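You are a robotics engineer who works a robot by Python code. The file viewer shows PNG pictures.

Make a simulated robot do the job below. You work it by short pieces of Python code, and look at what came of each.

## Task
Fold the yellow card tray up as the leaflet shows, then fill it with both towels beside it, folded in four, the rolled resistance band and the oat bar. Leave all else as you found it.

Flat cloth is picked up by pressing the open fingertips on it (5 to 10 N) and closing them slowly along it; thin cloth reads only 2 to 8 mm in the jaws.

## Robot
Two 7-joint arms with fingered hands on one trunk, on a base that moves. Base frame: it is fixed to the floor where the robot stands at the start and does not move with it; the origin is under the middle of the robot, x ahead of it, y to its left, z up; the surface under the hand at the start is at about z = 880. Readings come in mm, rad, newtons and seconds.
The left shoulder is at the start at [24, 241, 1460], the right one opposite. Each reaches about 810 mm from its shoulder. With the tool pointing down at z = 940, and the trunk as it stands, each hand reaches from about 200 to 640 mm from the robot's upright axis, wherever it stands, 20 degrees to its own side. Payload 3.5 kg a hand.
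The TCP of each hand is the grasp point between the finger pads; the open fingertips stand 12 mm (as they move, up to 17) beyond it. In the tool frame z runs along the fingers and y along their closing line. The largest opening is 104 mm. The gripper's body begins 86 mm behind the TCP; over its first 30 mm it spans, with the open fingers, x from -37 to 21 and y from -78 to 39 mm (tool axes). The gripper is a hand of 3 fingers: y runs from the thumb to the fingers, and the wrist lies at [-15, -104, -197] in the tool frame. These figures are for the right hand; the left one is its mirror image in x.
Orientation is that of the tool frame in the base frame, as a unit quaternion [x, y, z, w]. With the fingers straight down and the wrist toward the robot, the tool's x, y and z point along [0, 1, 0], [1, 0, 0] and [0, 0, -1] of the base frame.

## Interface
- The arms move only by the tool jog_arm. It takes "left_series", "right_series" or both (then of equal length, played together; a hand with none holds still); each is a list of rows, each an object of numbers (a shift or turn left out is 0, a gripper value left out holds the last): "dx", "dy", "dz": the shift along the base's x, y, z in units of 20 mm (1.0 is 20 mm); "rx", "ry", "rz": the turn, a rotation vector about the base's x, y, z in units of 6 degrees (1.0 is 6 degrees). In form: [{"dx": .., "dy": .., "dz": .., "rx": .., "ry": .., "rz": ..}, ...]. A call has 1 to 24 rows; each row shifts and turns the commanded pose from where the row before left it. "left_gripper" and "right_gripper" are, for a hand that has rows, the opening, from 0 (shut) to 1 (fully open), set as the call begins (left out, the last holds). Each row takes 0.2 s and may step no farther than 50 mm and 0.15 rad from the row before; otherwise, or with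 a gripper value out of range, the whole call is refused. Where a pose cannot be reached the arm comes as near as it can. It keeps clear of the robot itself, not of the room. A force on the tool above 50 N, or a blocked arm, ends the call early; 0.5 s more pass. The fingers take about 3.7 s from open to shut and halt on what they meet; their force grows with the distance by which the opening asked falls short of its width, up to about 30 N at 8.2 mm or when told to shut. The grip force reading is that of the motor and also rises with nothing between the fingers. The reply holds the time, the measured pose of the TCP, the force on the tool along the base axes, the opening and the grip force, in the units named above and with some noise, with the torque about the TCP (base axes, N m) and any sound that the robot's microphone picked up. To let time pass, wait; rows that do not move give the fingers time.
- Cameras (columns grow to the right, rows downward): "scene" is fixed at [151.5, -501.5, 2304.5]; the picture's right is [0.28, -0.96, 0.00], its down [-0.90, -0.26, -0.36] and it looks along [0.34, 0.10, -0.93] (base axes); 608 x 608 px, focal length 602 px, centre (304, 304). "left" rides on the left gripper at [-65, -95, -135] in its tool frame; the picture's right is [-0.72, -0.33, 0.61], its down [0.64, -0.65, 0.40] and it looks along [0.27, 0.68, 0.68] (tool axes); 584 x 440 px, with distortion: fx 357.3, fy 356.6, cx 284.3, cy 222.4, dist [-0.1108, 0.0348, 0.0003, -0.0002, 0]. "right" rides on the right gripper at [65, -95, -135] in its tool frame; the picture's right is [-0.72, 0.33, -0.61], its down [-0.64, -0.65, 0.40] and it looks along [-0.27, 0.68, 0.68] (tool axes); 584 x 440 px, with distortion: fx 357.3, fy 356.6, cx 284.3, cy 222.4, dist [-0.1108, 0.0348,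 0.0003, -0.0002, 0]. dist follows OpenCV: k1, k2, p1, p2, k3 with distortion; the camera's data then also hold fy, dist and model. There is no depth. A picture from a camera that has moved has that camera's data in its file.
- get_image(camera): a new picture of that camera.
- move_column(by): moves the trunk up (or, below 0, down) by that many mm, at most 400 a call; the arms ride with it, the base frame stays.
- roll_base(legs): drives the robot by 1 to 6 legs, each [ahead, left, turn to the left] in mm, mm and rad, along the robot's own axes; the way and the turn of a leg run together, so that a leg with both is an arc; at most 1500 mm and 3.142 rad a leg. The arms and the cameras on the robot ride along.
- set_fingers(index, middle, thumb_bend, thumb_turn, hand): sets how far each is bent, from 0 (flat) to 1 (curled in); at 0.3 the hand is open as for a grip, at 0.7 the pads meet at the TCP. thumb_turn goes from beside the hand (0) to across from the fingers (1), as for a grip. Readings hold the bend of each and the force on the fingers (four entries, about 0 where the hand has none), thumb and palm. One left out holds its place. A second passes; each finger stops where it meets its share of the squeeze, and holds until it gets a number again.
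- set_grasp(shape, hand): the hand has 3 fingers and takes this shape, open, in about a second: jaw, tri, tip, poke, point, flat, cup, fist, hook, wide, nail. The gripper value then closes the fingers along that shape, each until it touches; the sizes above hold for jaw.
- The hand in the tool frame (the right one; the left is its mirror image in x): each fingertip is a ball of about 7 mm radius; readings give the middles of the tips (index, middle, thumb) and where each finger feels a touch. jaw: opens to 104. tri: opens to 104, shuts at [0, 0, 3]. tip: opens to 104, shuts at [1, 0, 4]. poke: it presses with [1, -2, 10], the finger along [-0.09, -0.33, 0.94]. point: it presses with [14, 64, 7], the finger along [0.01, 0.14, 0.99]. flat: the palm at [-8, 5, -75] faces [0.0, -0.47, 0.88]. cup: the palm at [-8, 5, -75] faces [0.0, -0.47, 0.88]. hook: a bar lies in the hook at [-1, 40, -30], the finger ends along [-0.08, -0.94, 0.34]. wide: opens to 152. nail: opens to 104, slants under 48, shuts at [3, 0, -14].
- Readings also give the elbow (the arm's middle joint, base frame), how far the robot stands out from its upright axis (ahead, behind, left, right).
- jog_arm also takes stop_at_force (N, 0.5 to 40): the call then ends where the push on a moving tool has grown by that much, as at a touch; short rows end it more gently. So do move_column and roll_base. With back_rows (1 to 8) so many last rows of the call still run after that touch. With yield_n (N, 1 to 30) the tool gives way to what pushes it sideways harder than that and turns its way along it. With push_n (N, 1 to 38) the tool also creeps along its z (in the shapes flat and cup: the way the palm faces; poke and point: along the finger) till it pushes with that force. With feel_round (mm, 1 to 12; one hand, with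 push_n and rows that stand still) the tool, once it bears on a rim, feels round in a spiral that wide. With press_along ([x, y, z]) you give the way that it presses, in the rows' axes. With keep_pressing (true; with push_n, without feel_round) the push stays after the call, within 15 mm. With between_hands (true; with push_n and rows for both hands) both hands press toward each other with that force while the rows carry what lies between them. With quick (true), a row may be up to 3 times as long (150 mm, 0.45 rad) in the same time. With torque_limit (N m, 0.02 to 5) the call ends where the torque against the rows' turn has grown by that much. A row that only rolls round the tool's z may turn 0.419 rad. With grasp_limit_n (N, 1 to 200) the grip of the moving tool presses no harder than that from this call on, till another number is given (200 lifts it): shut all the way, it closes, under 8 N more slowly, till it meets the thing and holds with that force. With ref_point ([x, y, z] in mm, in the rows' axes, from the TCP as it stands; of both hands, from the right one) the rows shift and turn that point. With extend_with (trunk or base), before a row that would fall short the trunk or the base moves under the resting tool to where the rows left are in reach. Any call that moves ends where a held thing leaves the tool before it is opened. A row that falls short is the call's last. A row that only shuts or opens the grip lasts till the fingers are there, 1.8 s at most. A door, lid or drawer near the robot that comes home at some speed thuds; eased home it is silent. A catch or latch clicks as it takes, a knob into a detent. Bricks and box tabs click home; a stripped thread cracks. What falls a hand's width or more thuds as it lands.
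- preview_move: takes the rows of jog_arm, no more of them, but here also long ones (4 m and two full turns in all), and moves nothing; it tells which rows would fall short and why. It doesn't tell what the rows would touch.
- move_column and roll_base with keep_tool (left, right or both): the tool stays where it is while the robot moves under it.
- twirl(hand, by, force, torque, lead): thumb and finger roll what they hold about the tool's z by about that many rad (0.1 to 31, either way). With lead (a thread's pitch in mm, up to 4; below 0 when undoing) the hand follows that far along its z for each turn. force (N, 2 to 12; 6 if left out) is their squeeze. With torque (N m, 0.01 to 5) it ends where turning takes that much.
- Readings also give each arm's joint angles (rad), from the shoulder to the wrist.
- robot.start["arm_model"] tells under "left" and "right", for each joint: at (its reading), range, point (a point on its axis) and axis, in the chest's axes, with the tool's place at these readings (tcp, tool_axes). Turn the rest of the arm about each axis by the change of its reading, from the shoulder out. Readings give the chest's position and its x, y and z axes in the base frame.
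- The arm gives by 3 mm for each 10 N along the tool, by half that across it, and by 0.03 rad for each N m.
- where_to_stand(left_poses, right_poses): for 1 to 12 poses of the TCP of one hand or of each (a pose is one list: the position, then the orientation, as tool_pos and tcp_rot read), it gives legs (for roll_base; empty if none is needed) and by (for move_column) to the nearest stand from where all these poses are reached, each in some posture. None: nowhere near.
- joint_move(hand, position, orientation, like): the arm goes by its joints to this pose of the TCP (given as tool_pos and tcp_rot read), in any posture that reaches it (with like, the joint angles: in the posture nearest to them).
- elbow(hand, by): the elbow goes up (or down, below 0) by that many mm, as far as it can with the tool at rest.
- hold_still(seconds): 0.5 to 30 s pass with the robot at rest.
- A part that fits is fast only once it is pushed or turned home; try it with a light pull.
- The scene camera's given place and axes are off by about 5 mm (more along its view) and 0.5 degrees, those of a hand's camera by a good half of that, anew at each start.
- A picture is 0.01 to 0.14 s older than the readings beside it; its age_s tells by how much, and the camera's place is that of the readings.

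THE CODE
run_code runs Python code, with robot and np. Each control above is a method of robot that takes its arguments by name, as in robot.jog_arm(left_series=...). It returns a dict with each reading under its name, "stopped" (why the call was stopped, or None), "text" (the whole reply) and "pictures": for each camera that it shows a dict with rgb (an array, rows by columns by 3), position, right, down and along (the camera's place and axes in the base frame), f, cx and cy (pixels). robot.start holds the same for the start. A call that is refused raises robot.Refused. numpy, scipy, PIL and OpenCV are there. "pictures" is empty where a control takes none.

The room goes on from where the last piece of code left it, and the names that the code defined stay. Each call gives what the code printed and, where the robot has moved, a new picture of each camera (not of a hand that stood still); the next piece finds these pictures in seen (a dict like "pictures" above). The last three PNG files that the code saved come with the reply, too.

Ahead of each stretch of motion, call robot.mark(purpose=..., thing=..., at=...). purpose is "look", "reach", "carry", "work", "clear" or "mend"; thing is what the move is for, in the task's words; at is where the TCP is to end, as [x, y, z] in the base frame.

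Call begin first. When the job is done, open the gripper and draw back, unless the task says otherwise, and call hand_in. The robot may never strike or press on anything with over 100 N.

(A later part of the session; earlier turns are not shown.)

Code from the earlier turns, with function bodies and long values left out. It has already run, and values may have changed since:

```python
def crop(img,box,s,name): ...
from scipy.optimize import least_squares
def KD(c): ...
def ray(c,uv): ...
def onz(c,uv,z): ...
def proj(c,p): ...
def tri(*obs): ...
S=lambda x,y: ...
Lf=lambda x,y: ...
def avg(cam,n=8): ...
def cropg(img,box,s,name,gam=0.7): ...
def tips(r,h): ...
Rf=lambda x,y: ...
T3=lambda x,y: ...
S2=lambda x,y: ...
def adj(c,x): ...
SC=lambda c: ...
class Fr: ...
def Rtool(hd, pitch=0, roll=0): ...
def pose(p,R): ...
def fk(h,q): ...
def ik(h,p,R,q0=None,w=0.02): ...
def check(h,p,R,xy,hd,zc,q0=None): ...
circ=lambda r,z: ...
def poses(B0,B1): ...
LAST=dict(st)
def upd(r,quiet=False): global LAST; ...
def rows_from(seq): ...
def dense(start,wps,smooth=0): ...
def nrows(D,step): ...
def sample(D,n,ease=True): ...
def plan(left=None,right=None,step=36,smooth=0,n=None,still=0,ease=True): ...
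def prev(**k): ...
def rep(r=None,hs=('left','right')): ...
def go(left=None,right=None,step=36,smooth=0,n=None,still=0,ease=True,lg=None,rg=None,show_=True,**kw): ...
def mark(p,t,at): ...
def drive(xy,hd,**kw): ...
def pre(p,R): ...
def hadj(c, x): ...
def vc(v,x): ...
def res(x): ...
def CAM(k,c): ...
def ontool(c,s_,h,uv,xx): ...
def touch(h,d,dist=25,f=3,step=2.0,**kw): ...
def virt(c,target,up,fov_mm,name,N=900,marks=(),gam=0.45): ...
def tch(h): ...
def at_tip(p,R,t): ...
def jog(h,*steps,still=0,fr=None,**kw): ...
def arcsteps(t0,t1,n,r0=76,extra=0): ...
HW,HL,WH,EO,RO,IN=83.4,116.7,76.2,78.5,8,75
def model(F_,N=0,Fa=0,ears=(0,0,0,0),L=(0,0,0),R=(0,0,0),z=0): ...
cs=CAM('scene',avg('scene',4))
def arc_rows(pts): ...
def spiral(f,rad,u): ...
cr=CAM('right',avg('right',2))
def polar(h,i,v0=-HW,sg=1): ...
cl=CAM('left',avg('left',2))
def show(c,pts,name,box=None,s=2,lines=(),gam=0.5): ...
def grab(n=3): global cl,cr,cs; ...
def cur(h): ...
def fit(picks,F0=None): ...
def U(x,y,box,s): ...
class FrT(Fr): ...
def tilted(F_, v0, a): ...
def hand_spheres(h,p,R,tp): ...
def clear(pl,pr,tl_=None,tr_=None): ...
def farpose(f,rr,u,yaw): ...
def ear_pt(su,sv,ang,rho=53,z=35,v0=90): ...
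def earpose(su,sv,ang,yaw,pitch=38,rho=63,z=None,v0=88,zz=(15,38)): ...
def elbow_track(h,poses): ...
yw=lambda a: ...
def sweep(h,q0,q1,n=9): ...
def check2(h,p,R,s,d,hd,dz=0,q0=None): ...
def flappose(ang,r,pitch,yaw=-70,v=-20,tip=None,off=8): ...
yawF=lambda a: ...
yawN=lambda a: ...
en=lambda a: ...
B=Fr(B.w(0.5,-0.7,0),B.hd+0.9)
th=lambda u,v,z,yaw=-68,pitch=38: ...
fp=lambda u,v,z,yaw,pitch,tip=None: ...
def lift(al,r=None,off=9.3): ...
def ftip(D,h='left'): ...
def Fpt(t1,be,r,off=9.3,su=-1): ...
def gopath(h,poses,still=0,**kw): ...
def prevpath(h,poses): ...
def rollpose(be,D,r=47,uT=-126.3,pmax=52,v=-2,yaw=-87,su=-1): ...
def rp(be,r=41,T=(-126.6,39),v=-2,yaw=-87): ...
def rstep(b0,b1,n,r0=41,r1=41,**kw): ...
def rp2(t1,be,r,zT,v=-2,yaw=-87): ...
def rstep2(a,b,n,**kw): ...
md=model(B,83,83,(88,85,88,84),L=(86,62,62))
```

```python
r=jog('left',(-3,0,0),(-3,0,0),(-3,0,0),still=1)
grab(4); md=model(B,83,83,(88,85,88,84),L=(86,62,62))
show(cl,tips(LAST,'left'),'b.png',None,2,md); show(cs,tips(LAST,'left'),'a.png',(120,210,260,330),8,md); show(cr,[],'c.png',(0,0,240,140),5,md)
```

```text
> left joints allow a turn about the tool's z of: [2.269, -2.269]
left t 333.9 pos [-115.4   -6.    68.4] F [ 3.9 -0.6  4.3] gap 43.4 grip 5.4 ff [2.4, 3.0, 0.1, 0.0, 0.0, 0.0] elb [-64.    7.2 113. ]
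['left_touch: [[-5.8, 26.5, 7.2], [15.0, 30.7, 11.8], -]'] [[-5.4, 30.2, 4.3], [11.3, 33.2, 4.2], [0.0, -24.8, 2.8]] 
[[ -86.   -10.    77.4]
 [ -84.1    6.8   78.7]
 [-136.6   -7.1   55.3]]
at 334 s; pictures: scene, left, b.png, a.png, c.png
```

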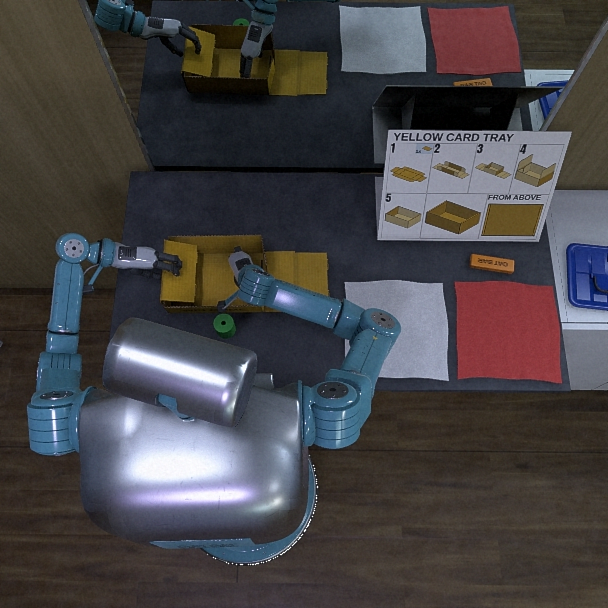

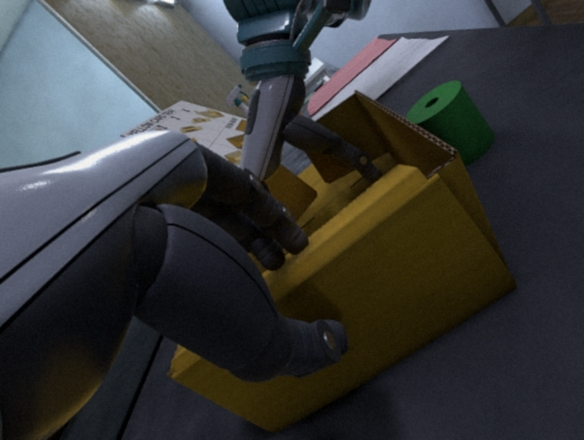

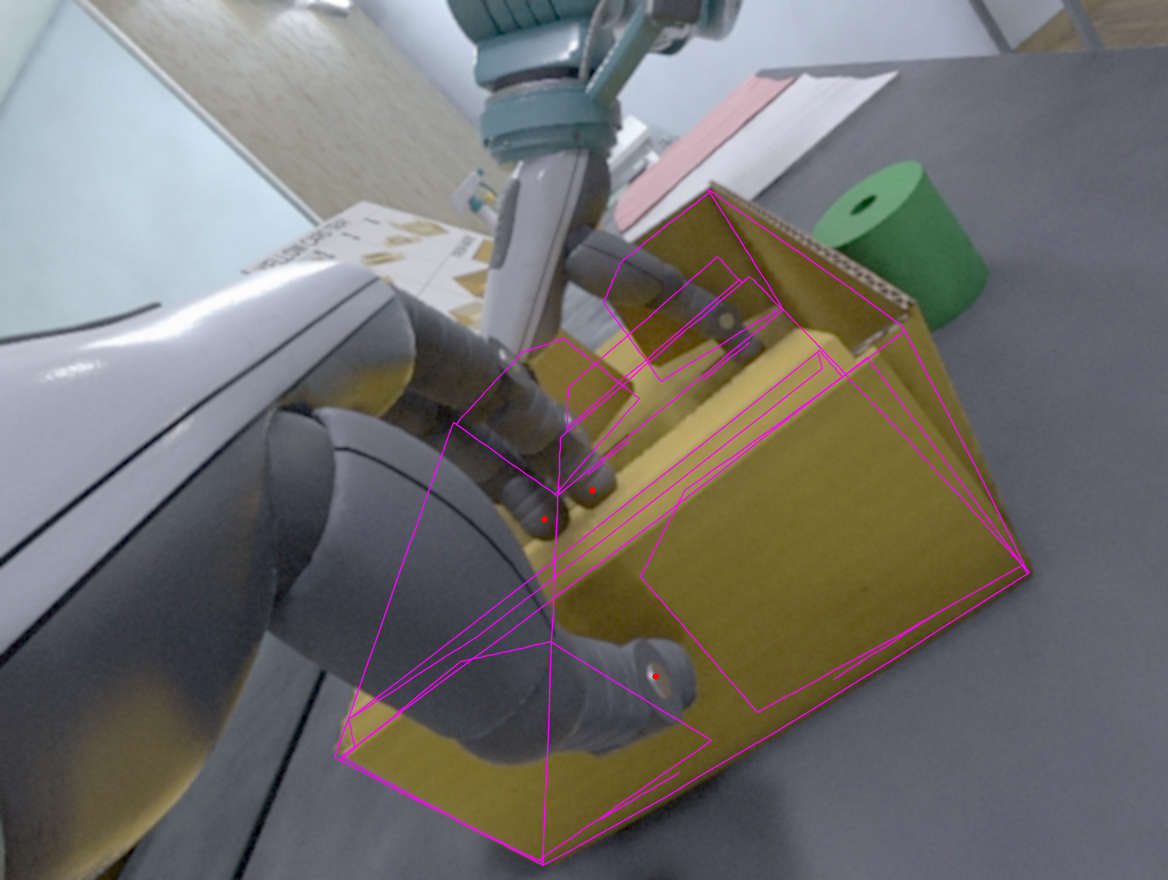

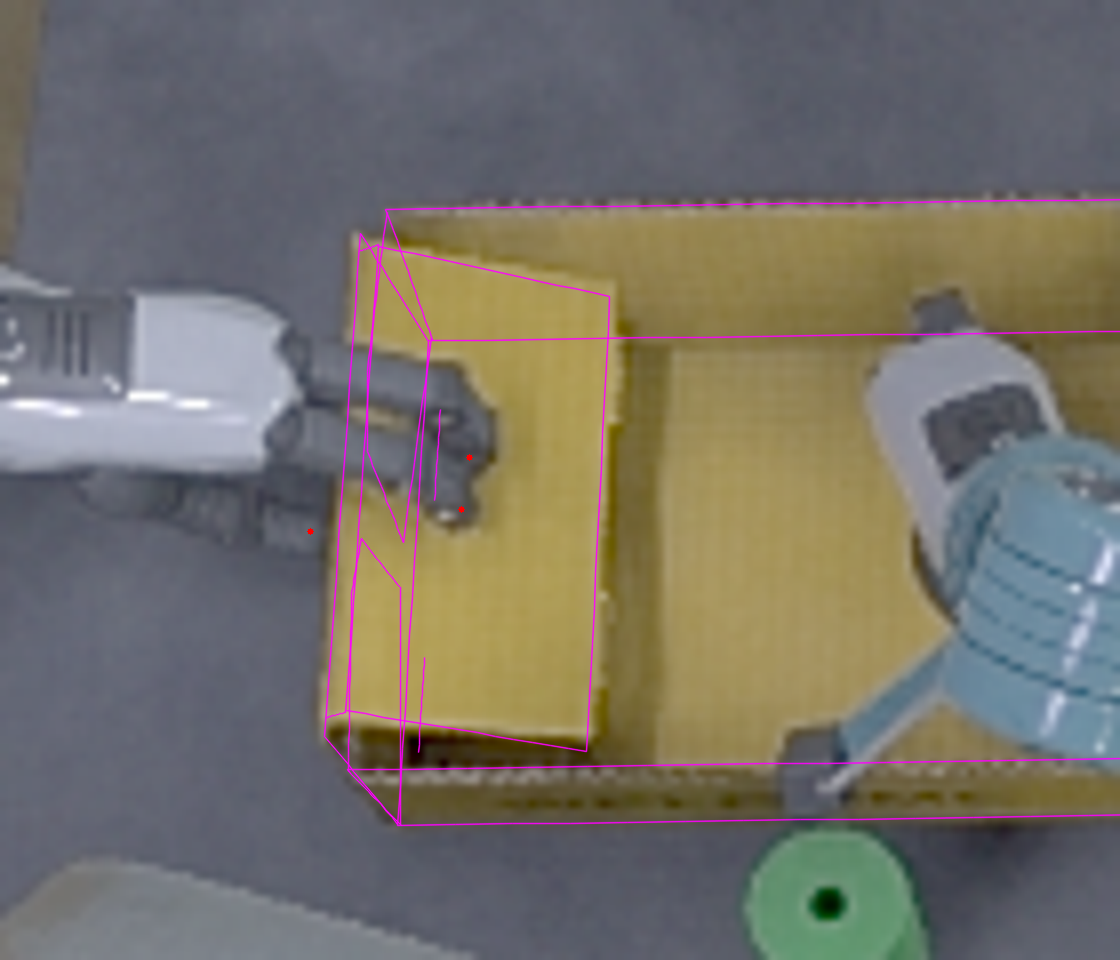

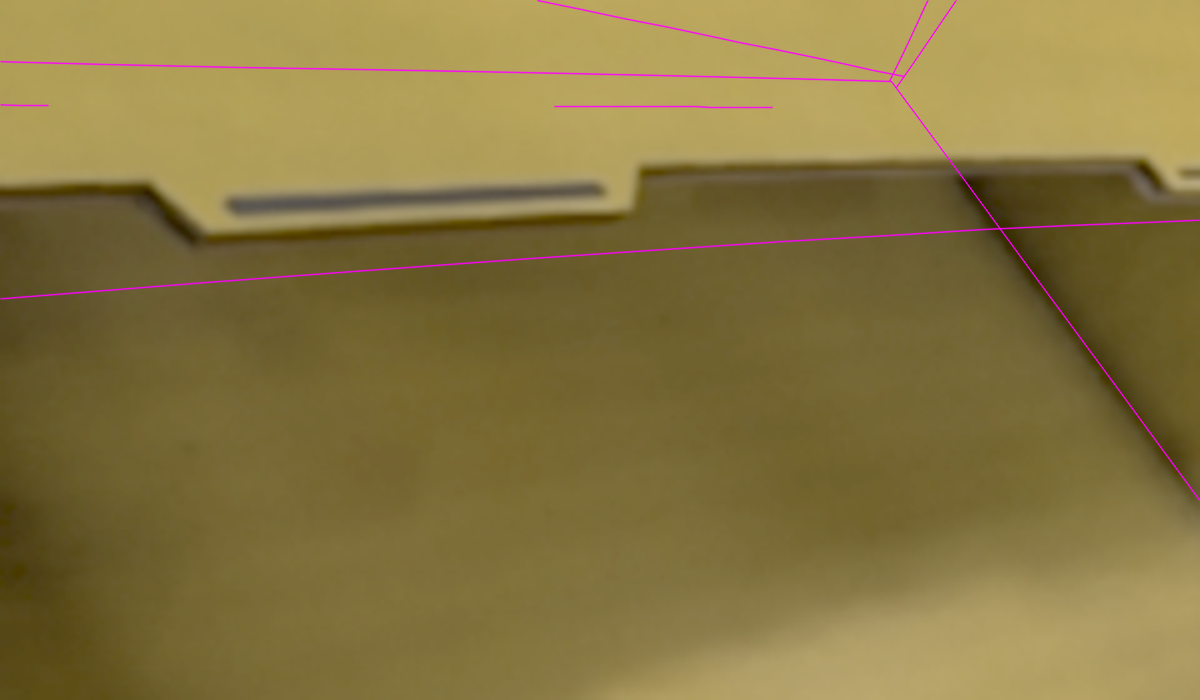

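```python
def fstep(F1,pit1,y1,g,n,**kw):
    tp=tips(LAST,'left'); F0=B.l(tp[:2].mean(0)); y0=np.mean([t[1] for t in LAST['left_fingertips'][:2]])
    p,R=cur('left'); pit0=np.degrees(np.arcsin(R[2,1])); P=[]
    Fz=np.array(LAST['left_ft_force'])@B.M; comp=-np.array([0.25,0.0,0.45])*Fz
    for t in np.linspace(0,1,n+1)[1:]:
        P.append(fp(F0[0]+(F1[0]-F0[0])*t+comp[0],-2,F0[2]+(F1[1]-F0[2])*t+comp[2],-87,pit0+(pit1-pit0)*t,[2.9,y0+(y1-y0)*t,4.2]))
    return gopath('left',P,left_gripper=g/152,**kw)
r=fstep((-87,63),15,25,26,4,stop_at_force=10)
grab(4); md=model(B,83,83,(88,85,88,84),L=(86,72,72))
show(cl,tips(LAST,'left'),'b.png',None,2,md); show(cs,tips(LAST,'left'),'a.png',(120,210,260,330),8,md); show(cr,[],'c.png',(0,0,240,140),5,md)
```

```text
> left joints allow a turn about the tool's z of: [2.443, -2.269]
left t 337.3 pos [-114.    -6.5   60.5] F [ 0.7 -0.   3.9] gap 41.7 grip 5.1 ff [2.3, 1.6, 0.0, 0.0, 0.1, 0.0] elb [-67.6  16.6 120. ]
['left_touch: [[-6.5, 23.6, 6.3], [10.7, 24.4, 6.9], -]'] [[-6.1, 28.2, 2.9], [10.2, 30.0, 3.8], [0.0, -24.8, 2.8]] 
[[ -85.6  -10.8   65. ]
 [ -84.7    5.6   64.6]
 [-137.1   -7.9   51.4]]
at 338 s; pictures: scene, left, b.png, a.png, c.png
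```

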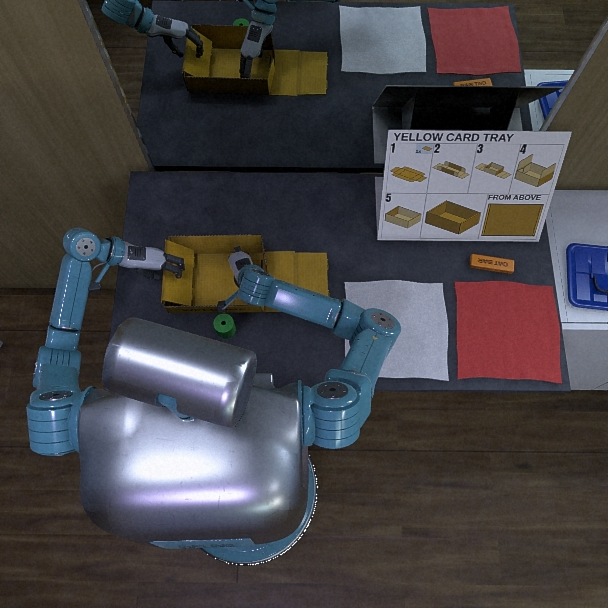

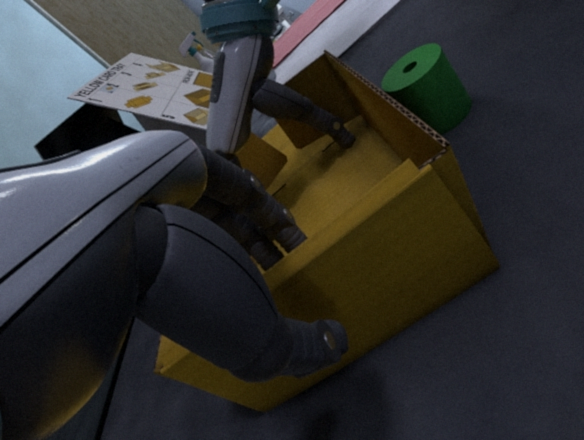

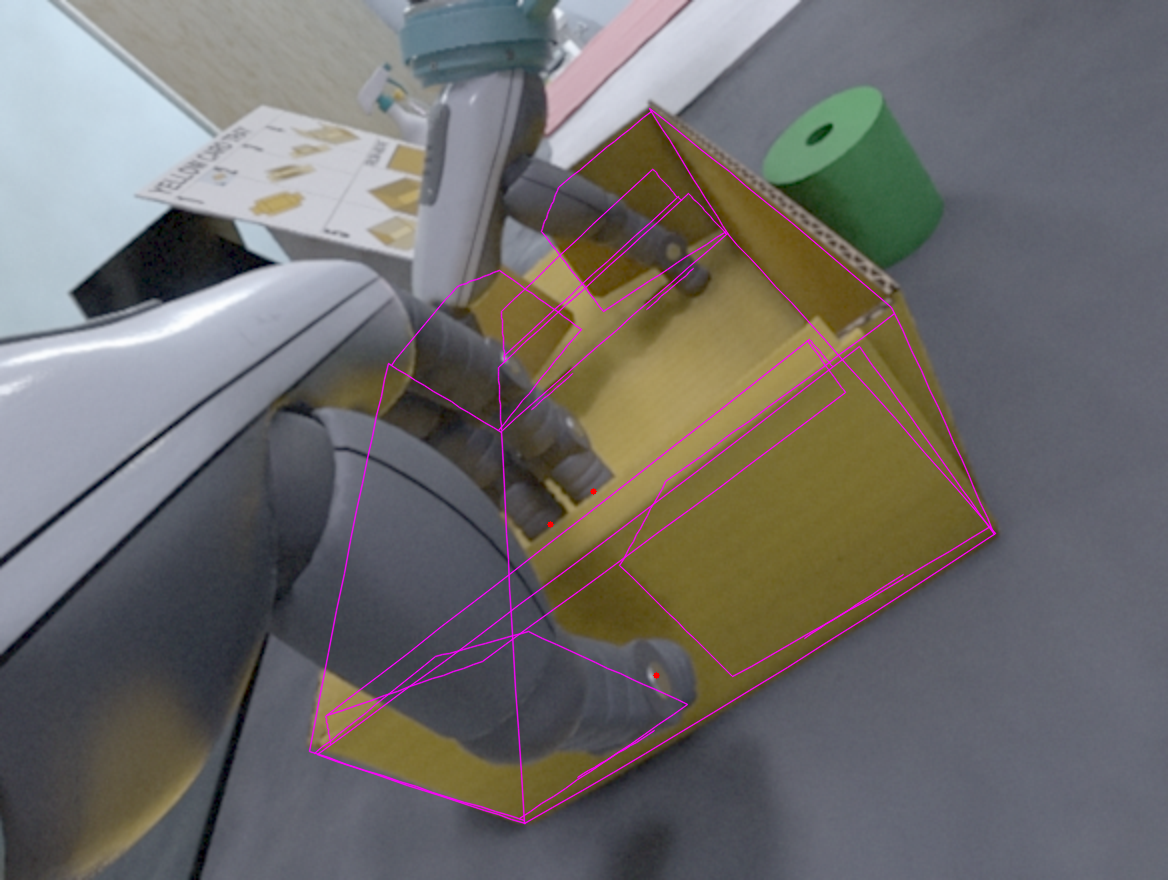

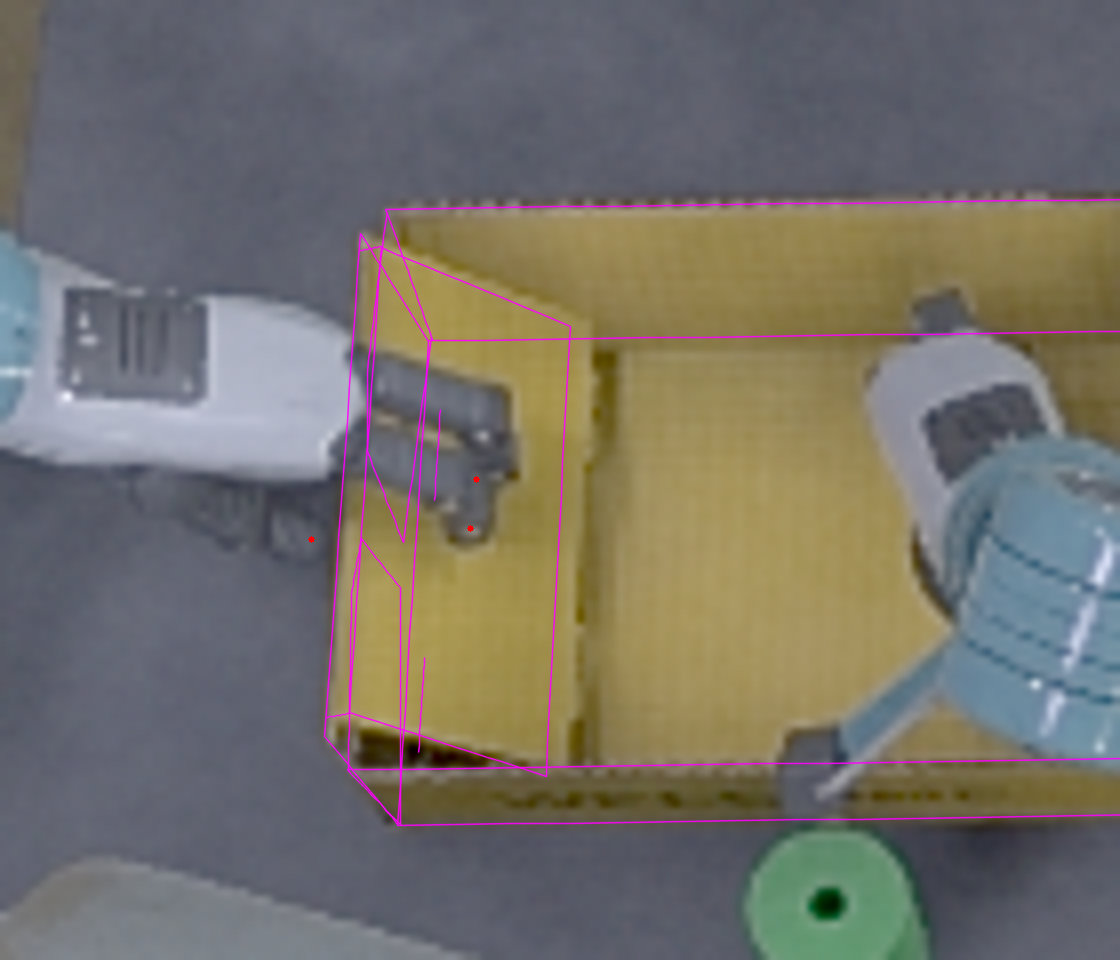

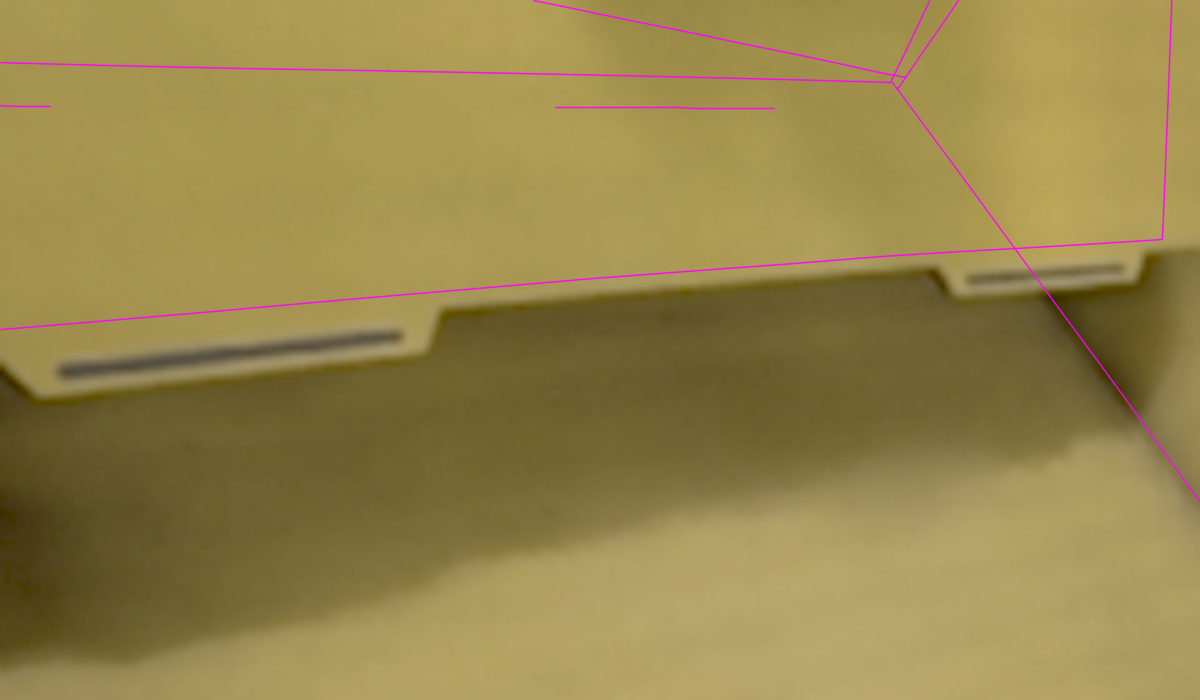

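```python
r=fstep((-98.5,47),1,14.5,10,7,grasp_limit_n=12,still=3)
grab(4); md=model(B,83,83,(89,85,89,84),L=(89,88,88))
show(cl,tips(LAST,'left'),'b.png',None,2,md); show(cs,tips(LAST,'left'),'a.png',(120,210,260,330),8,md); show(cr,[],'c.png',(0,0,240,100),5,md)
```

```text
> left joints allow a turn about the tool's z of: [2.443, -2.269]
left t 341.6 pos [-109.9   -5.    55.2] F [ 5.5  0.1 11.8] gap 38.1 grip 4.9 ff [6.2, 5.3, 0.0, 0.0, 0.0, 0.0] elb [-61.9  39.9 135. ]
['left_touch: [[-6.2, 21.4, 5.9], [14.0, 26.3, 11.2], -]'] [[-6.4, 26.0, 3.1], [10.8, 27.9, 3.8], [-0.4, -22.2, 2.4]] 
[[ -83.6  -10.2   52.7]
 [ -82.4    7.    52.2]
 [-132.    -6.3   52.2]]
at 342 s; pictures: scene, left, b.png, a.png, c.png
```

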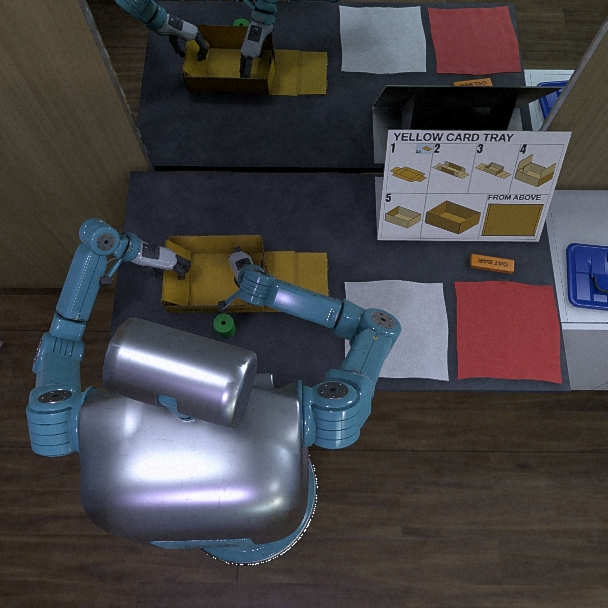

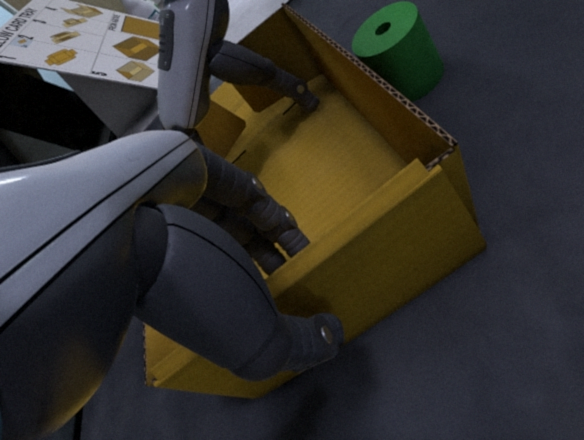

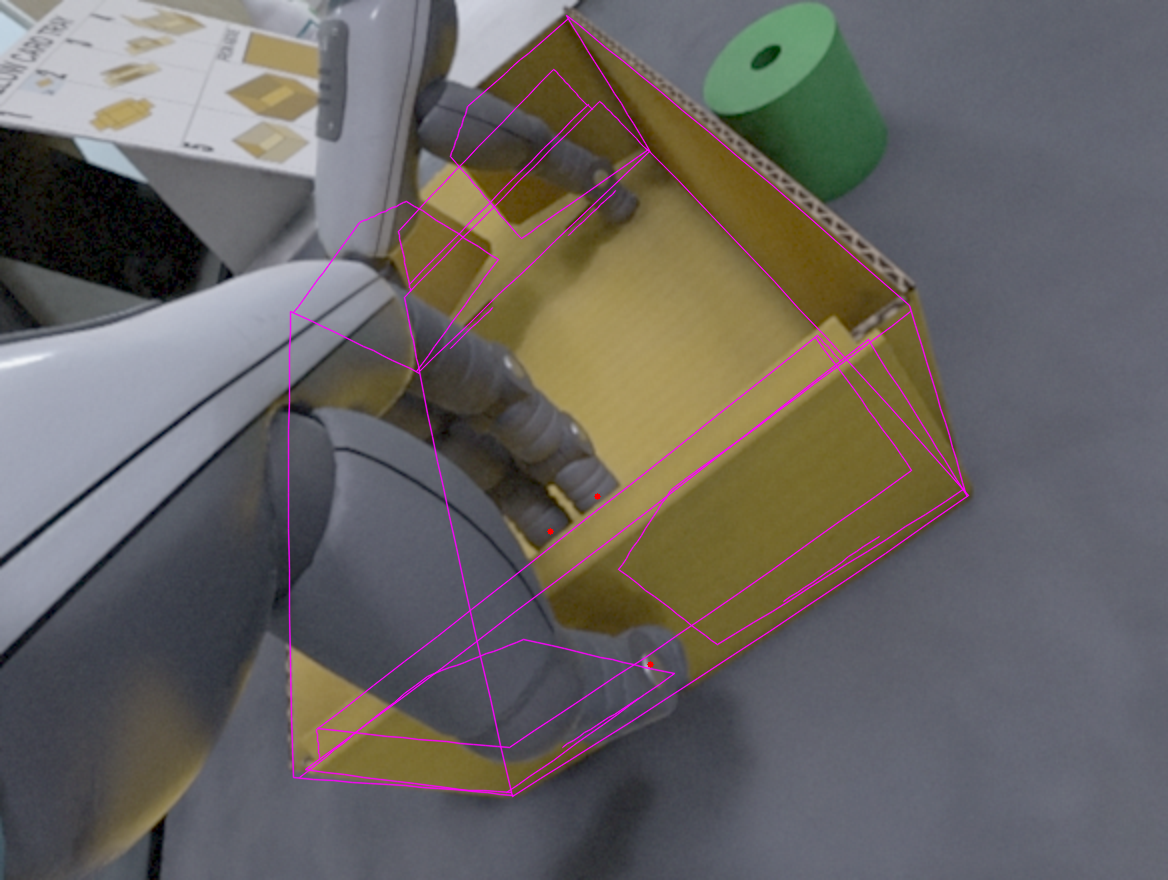

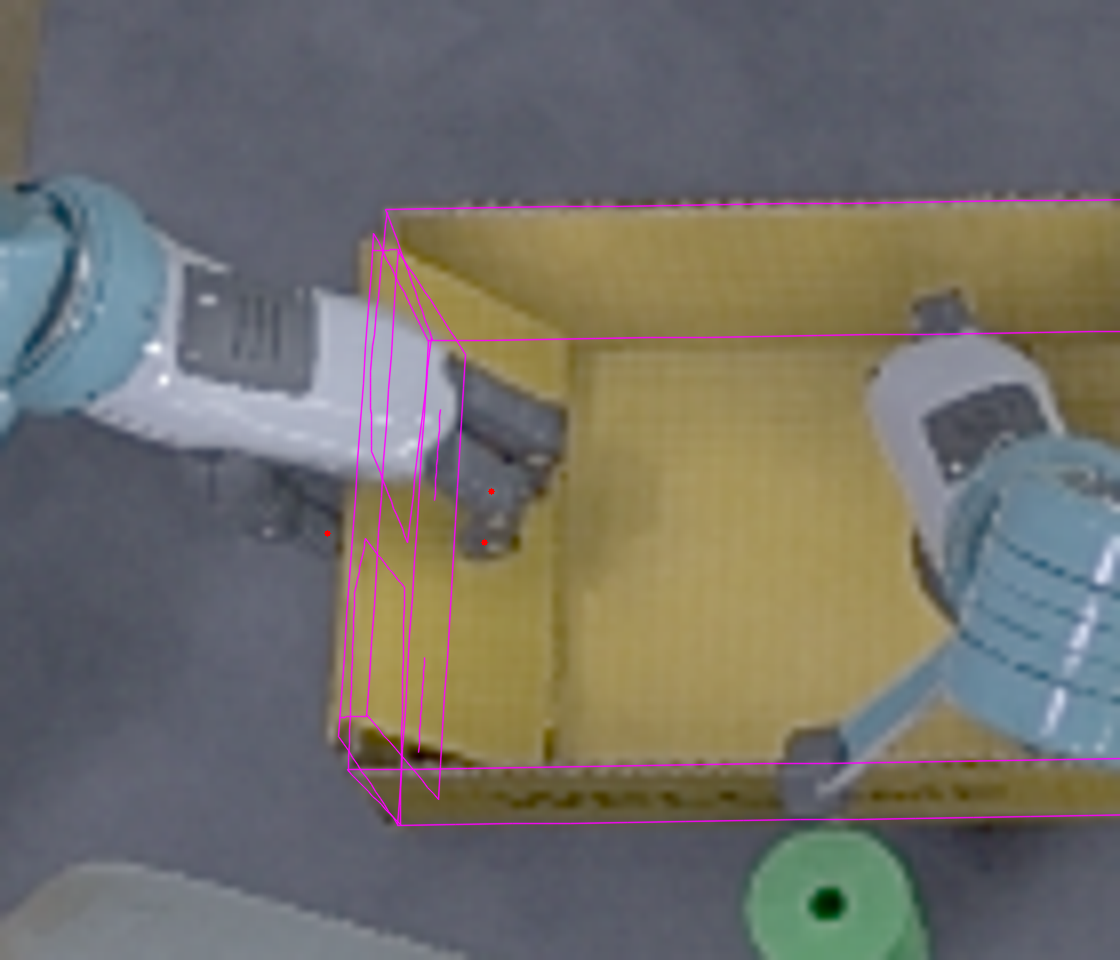

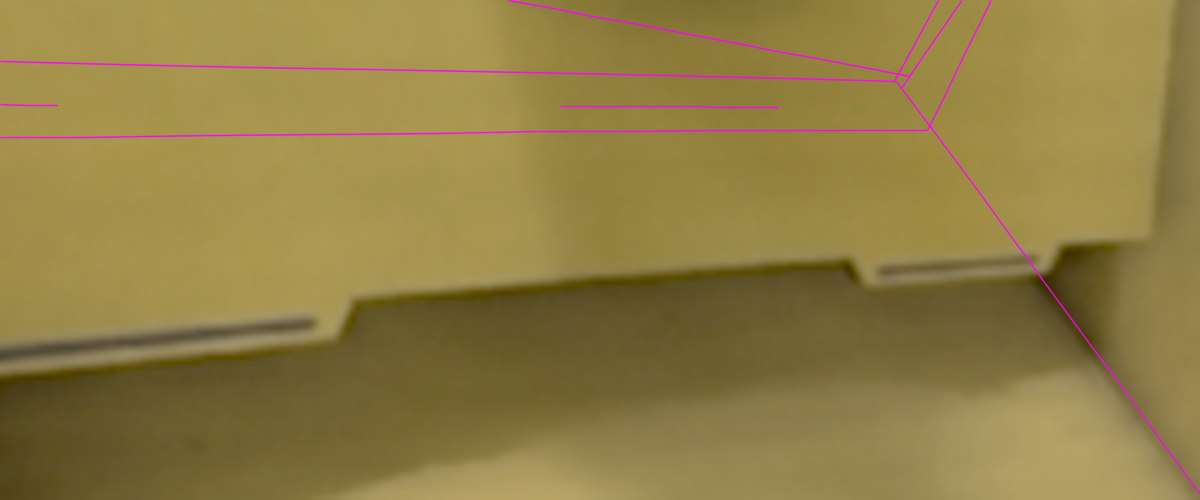

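```python
grab(8)
show(cl,[],'b.png',(380,110,500,260),7); show(cl,[],'c.png',(120,320,280,420),7)
show(cs,[],'a.png',(150,225,210,320),10); rep(upd(robot.hold_still(seconds=0.5)))
```

```text
left t 345.3 pos [-109.9   -5.    54.9] F [ 5.5 -0.1 11.3] gap 38.1 grip 5.0 ff [6.2, 5.0, 0.1, 0.1, 0.1, 0.1] elb [-61.9  39.9 135. ]
right t 345.3 pos [66.   0.8 10.2] F [-0.1  0.7 20.8] gap 90.7 grip 0.2 ff [0.0, 9.1, 0.0, 0.0, 11.5, 0.1] elb [631.7  82.4 159. ]
at 345 s; pictures: scene, b.png, c.png, a.png
```

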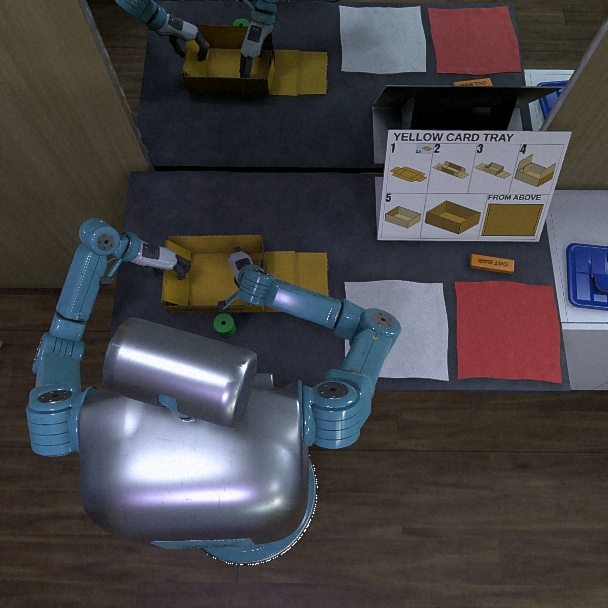

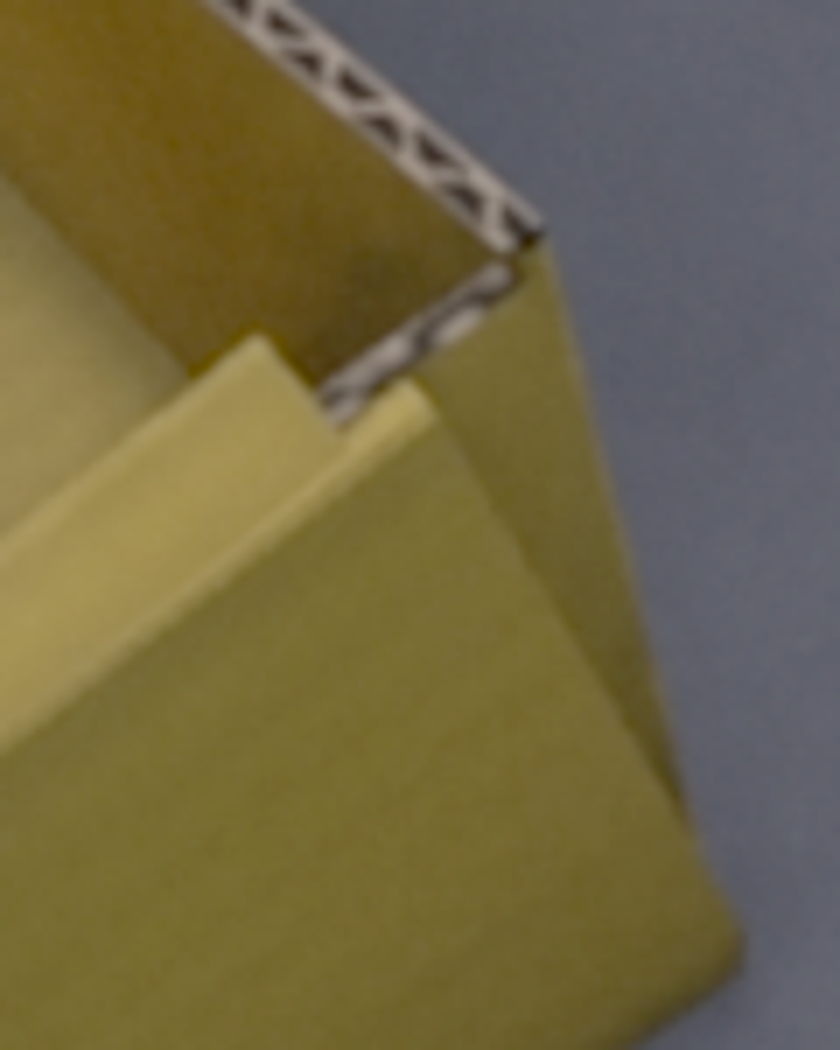

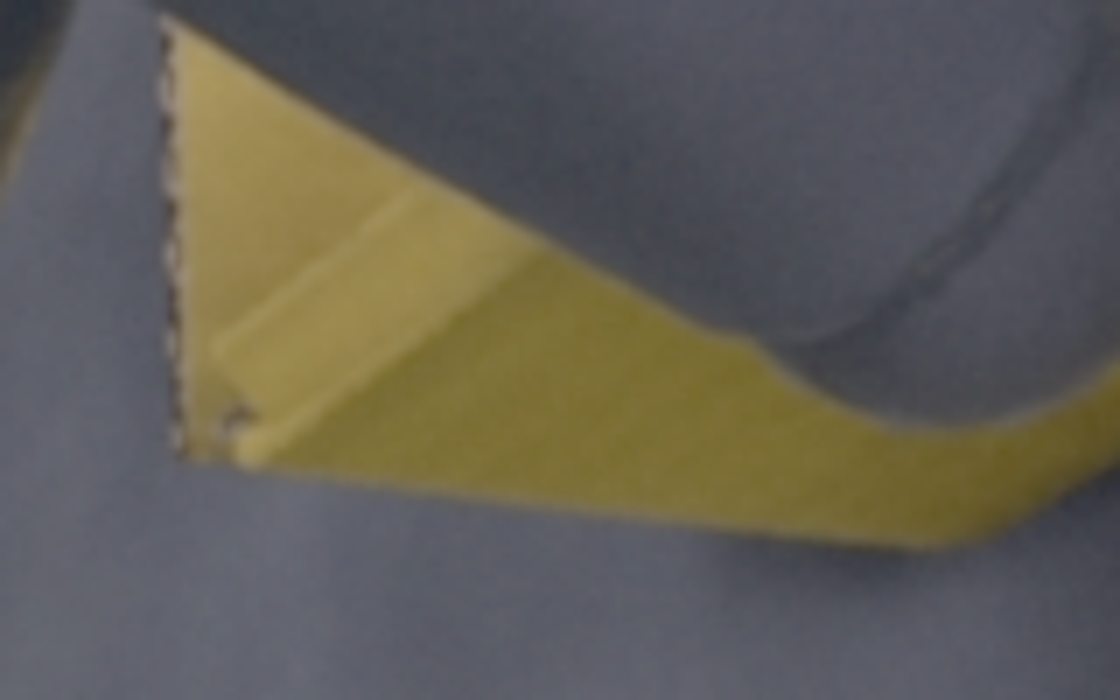

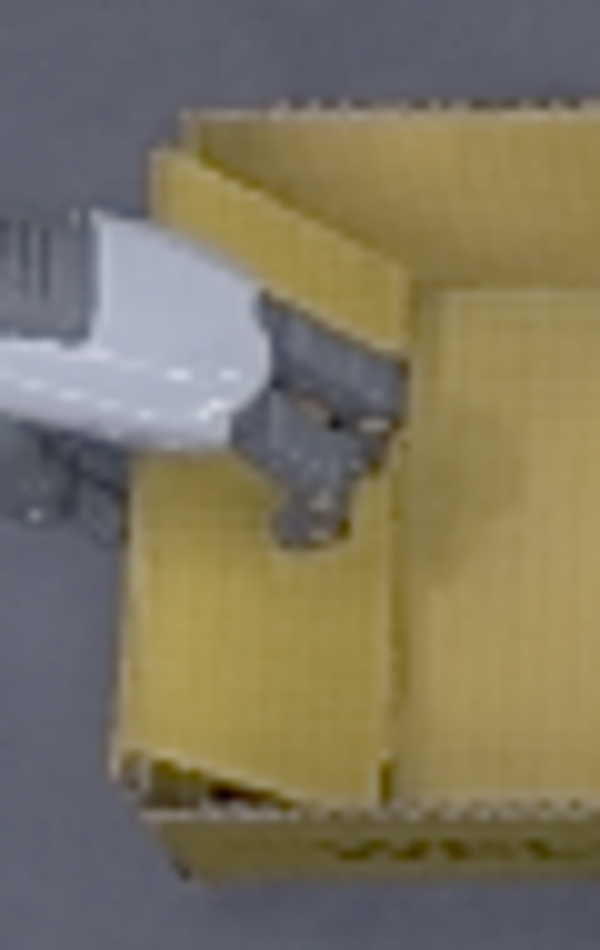

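```python
def uz(obs,x0):
    def f(x): return np.concatenate([(proj(c,B.w(x[0],v+x[2],x[1]))[0]-np.array(uv))*w for c,v,uv,w in obs]+[[x[2]*0.7]])
    s=least_squares(f,list(x0)+[0]); return s.x.round(1),f(s.x).round(1)
def Q(x,y,b,s): return ((x+.5)/s+b[0]-.5,(y+.5)/s+b[1]-.5)
print('strip inner',uz([(cl,-77,Q(260,338,(380,110),7),1),(cl,77,Q(213,350,(120,320),7),1)],(-110,80)))
print('outer top inner',uz([(cl,-83,Q(410,383,(380,110),7),1),(cl,83,Q(235,452,(120,320),7),1)],(-117,80)))
print('outer top outer',uz([(cl,-83,Q(436,412,(380,110),7),1),(cl,83,Q(255,470,(120,320),7),1)],(-119,80)))
print('outer bottom',uz([(cl,-83,Q(745,960,(380,110),7),1),(cl,83,Q(960,548,(120,320),7),1)],(-119,0)))
print('panel tip',uz([(cs,76.5,Q(410,272,(150,225),10),1),(cr,76.5,Q(1150,238,(0,0),5),1)],(-70,20)))
```

```text
strip inner (array([-116. ,   86.2,   -3.6]), array([-0.2,  0.7, -0.4, -0.4, -2.5]))
outer top inner (array([-118.9,   79.6,   -2.1]), array([ 0.2,  0.7, -0.6, -0.7, -1.5]))
outer top outer (array([-120.2,   78. ,   -2.2]), array([ 0.1,  0.7, -0.5, -0.6, -1.5]))
outer bottom (array([-117.9,    0.8,   -1.2]), array([-0.1,  0.3, -0.1, -0.2, -0.9]))
panel tip (array([-67.6,  22.5,  -0.6]), array([-0.2, -1.1, -0.1,  0.1, -0.4]))
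at 345 s; pictures: none, as the robot has not moved
```

```python
r=jog('left',(2,0,1),(2,0,1),(1,0,0),still=6,left_gripper=8/152,grasp_limit_n=16)
grab(4); md=model(B,83,83,(89,85,89,84),L=(90,60,110))
show(cl,tips(LAST,'left'),'b.png',None,2,md); show(cs,tips(LAST,'left'),'a.png',(120,210,260,330),8,md); show(cr,[],'c.png',(0,0,240,100),5,md)
```

```text
> left joints allow a turn about the tool's z of: [2.443, -2.269]
left t 349.2 pos [-106.6   -5.2   54.1] F [2.1 0.7 4.8] gap 37.0 grip 4.9 ff [2.8, 1.9, 0.0, 0.0, 0.0, 0.0] elb [-59.4  41.3 135. ]
['left_touch: [[-5.0, 20.9, 6.2], [13.7, 23.8, 9.5], -]'] [[-6.6, 25.4, 3.2], [11.3, 27.4, 4.1], [-0.4, -22.2, 2.4]] 
[[ -80.9  -10.8   51.3]
 [ -79.6    7.2   50.5]
 [-128.7   -6.6   51.3]]
at 349 s; pictures: scene, left, b.png, a.png, c.png
```

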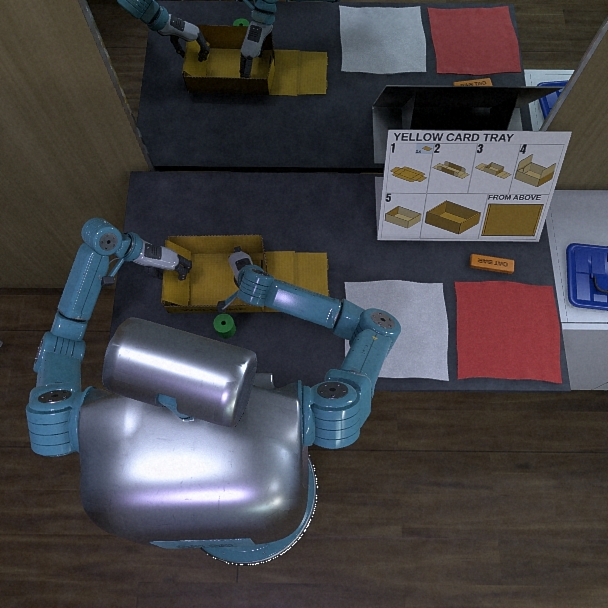

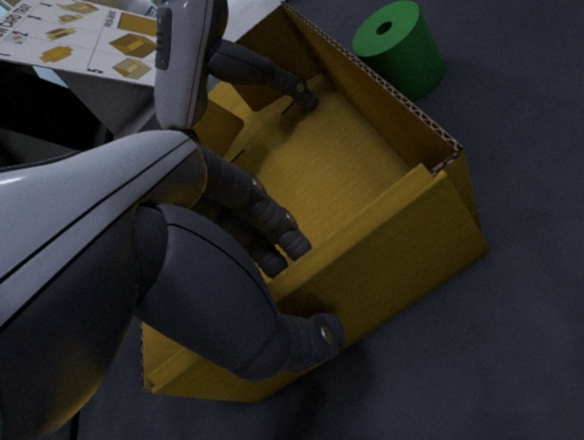

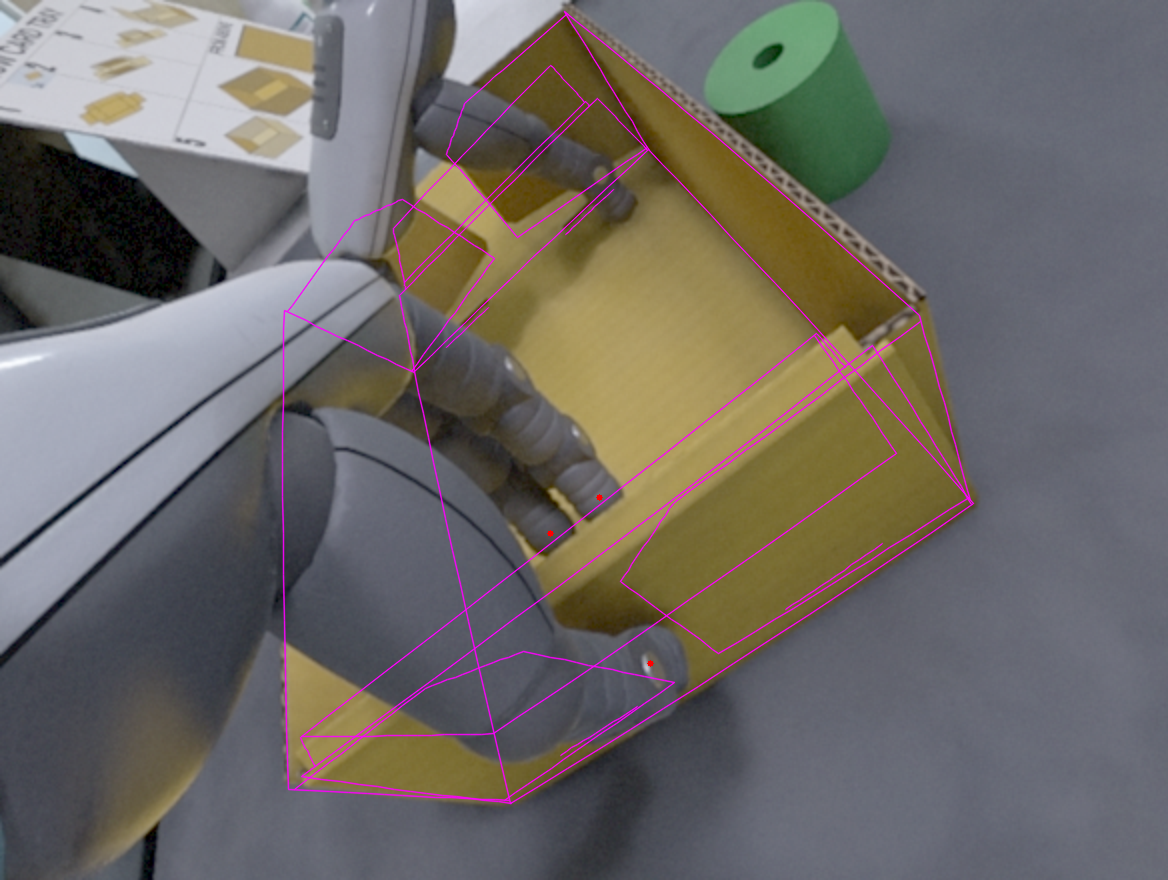

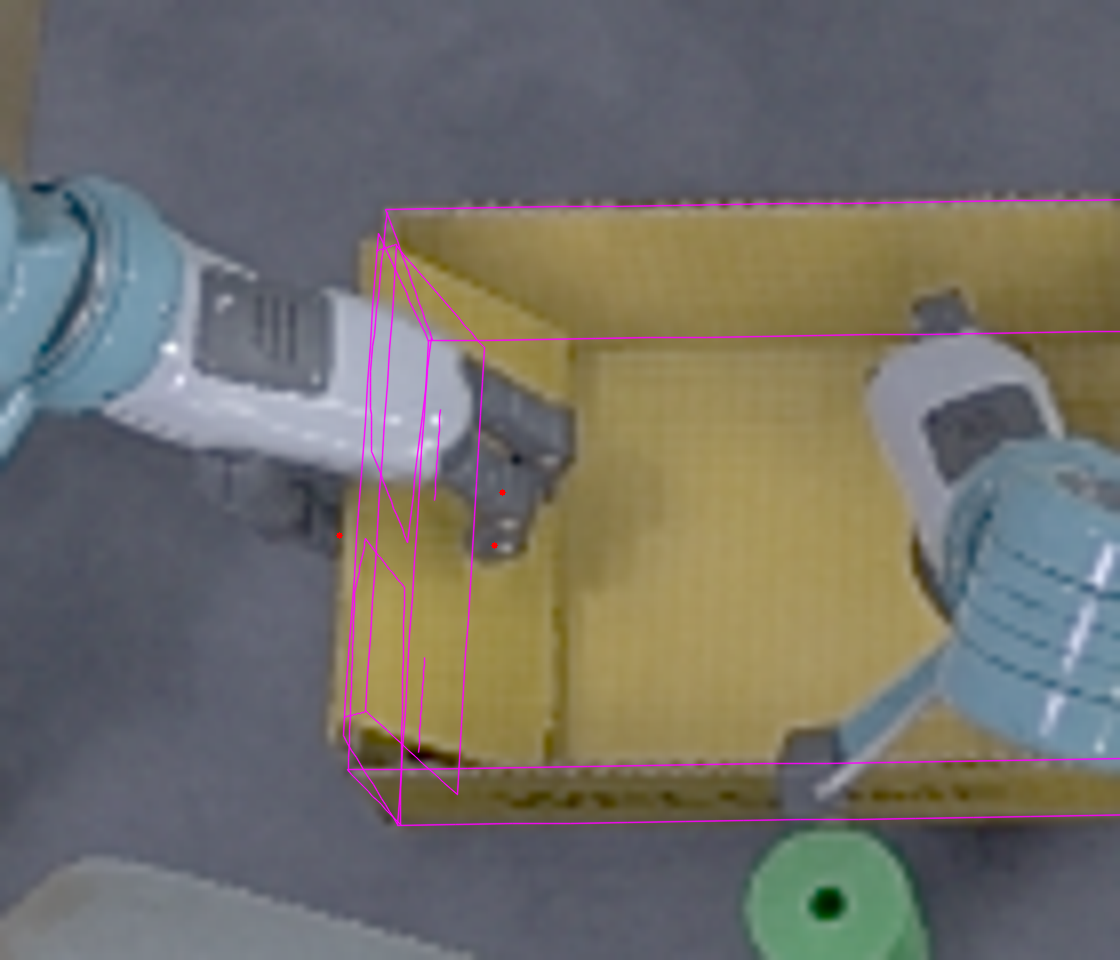

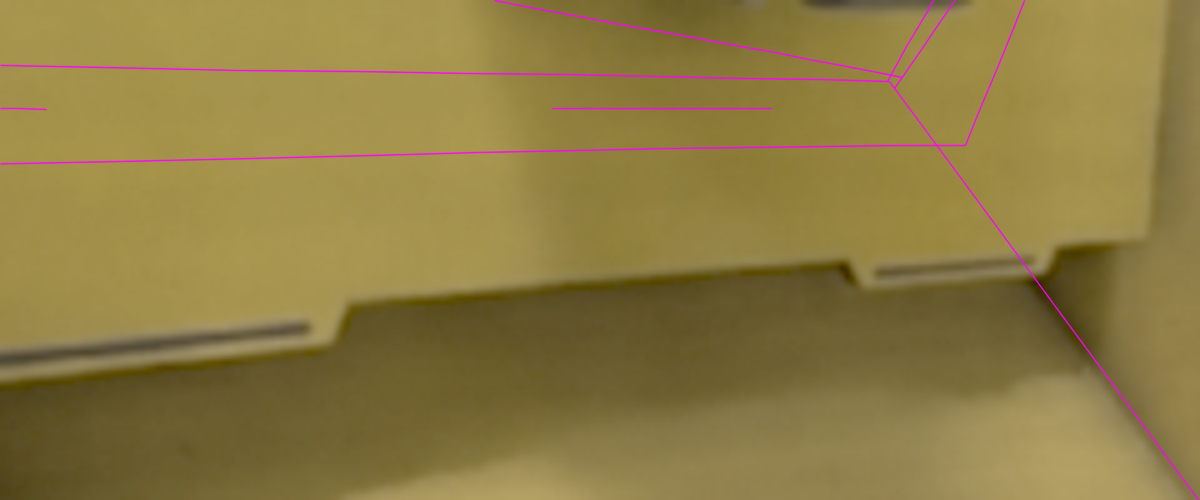

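```python
r=jog('left',(1.5,0,-0.5),(1.5,0,-0.5),(1,0,0),still=6,left_gripper=0.0,grasp_limit_n=12)
grab(4); md=model(B,83,83,(89,85,89,84),L=(90,30,120))
show(cl,tips(LAST,'left'),'b.png',None,2,md); show(cs,tips(LAST,'left'),'a.png',(120,210,260,330),8,md); show(cr,[],'c.png',(0,0,240,100),5,md)
```

```text
> left joints allow a turn about the tool's z of: [2.443, -2.269]
left t 353.3 pos [-103.7   -5.3   51.5] F [1.2 0.7 2.4] gap 34.7 grip 4.8 ff [2.6, 1.6, 0.0, 0.0, 1.9, 0.1] elb [-57.2  41.7 134. ]
['left_touch: [[-6.3, 18.5, 7.1], [13.1, 21.8, 10.3], [-1.3, -15.1, 2.4]]'] [[-6.0, 24.2, 4.2], [10.8, 24.6, 3.8], [0.3, -22.1, 2.4]] 
[[ -79.2  -10.2   47.6]
 [ -79.5    6.6   48. ]
 [-125.7   -6.    48.8]]
at 354 s; pictures: scene, b.png, a.png, c.png
```

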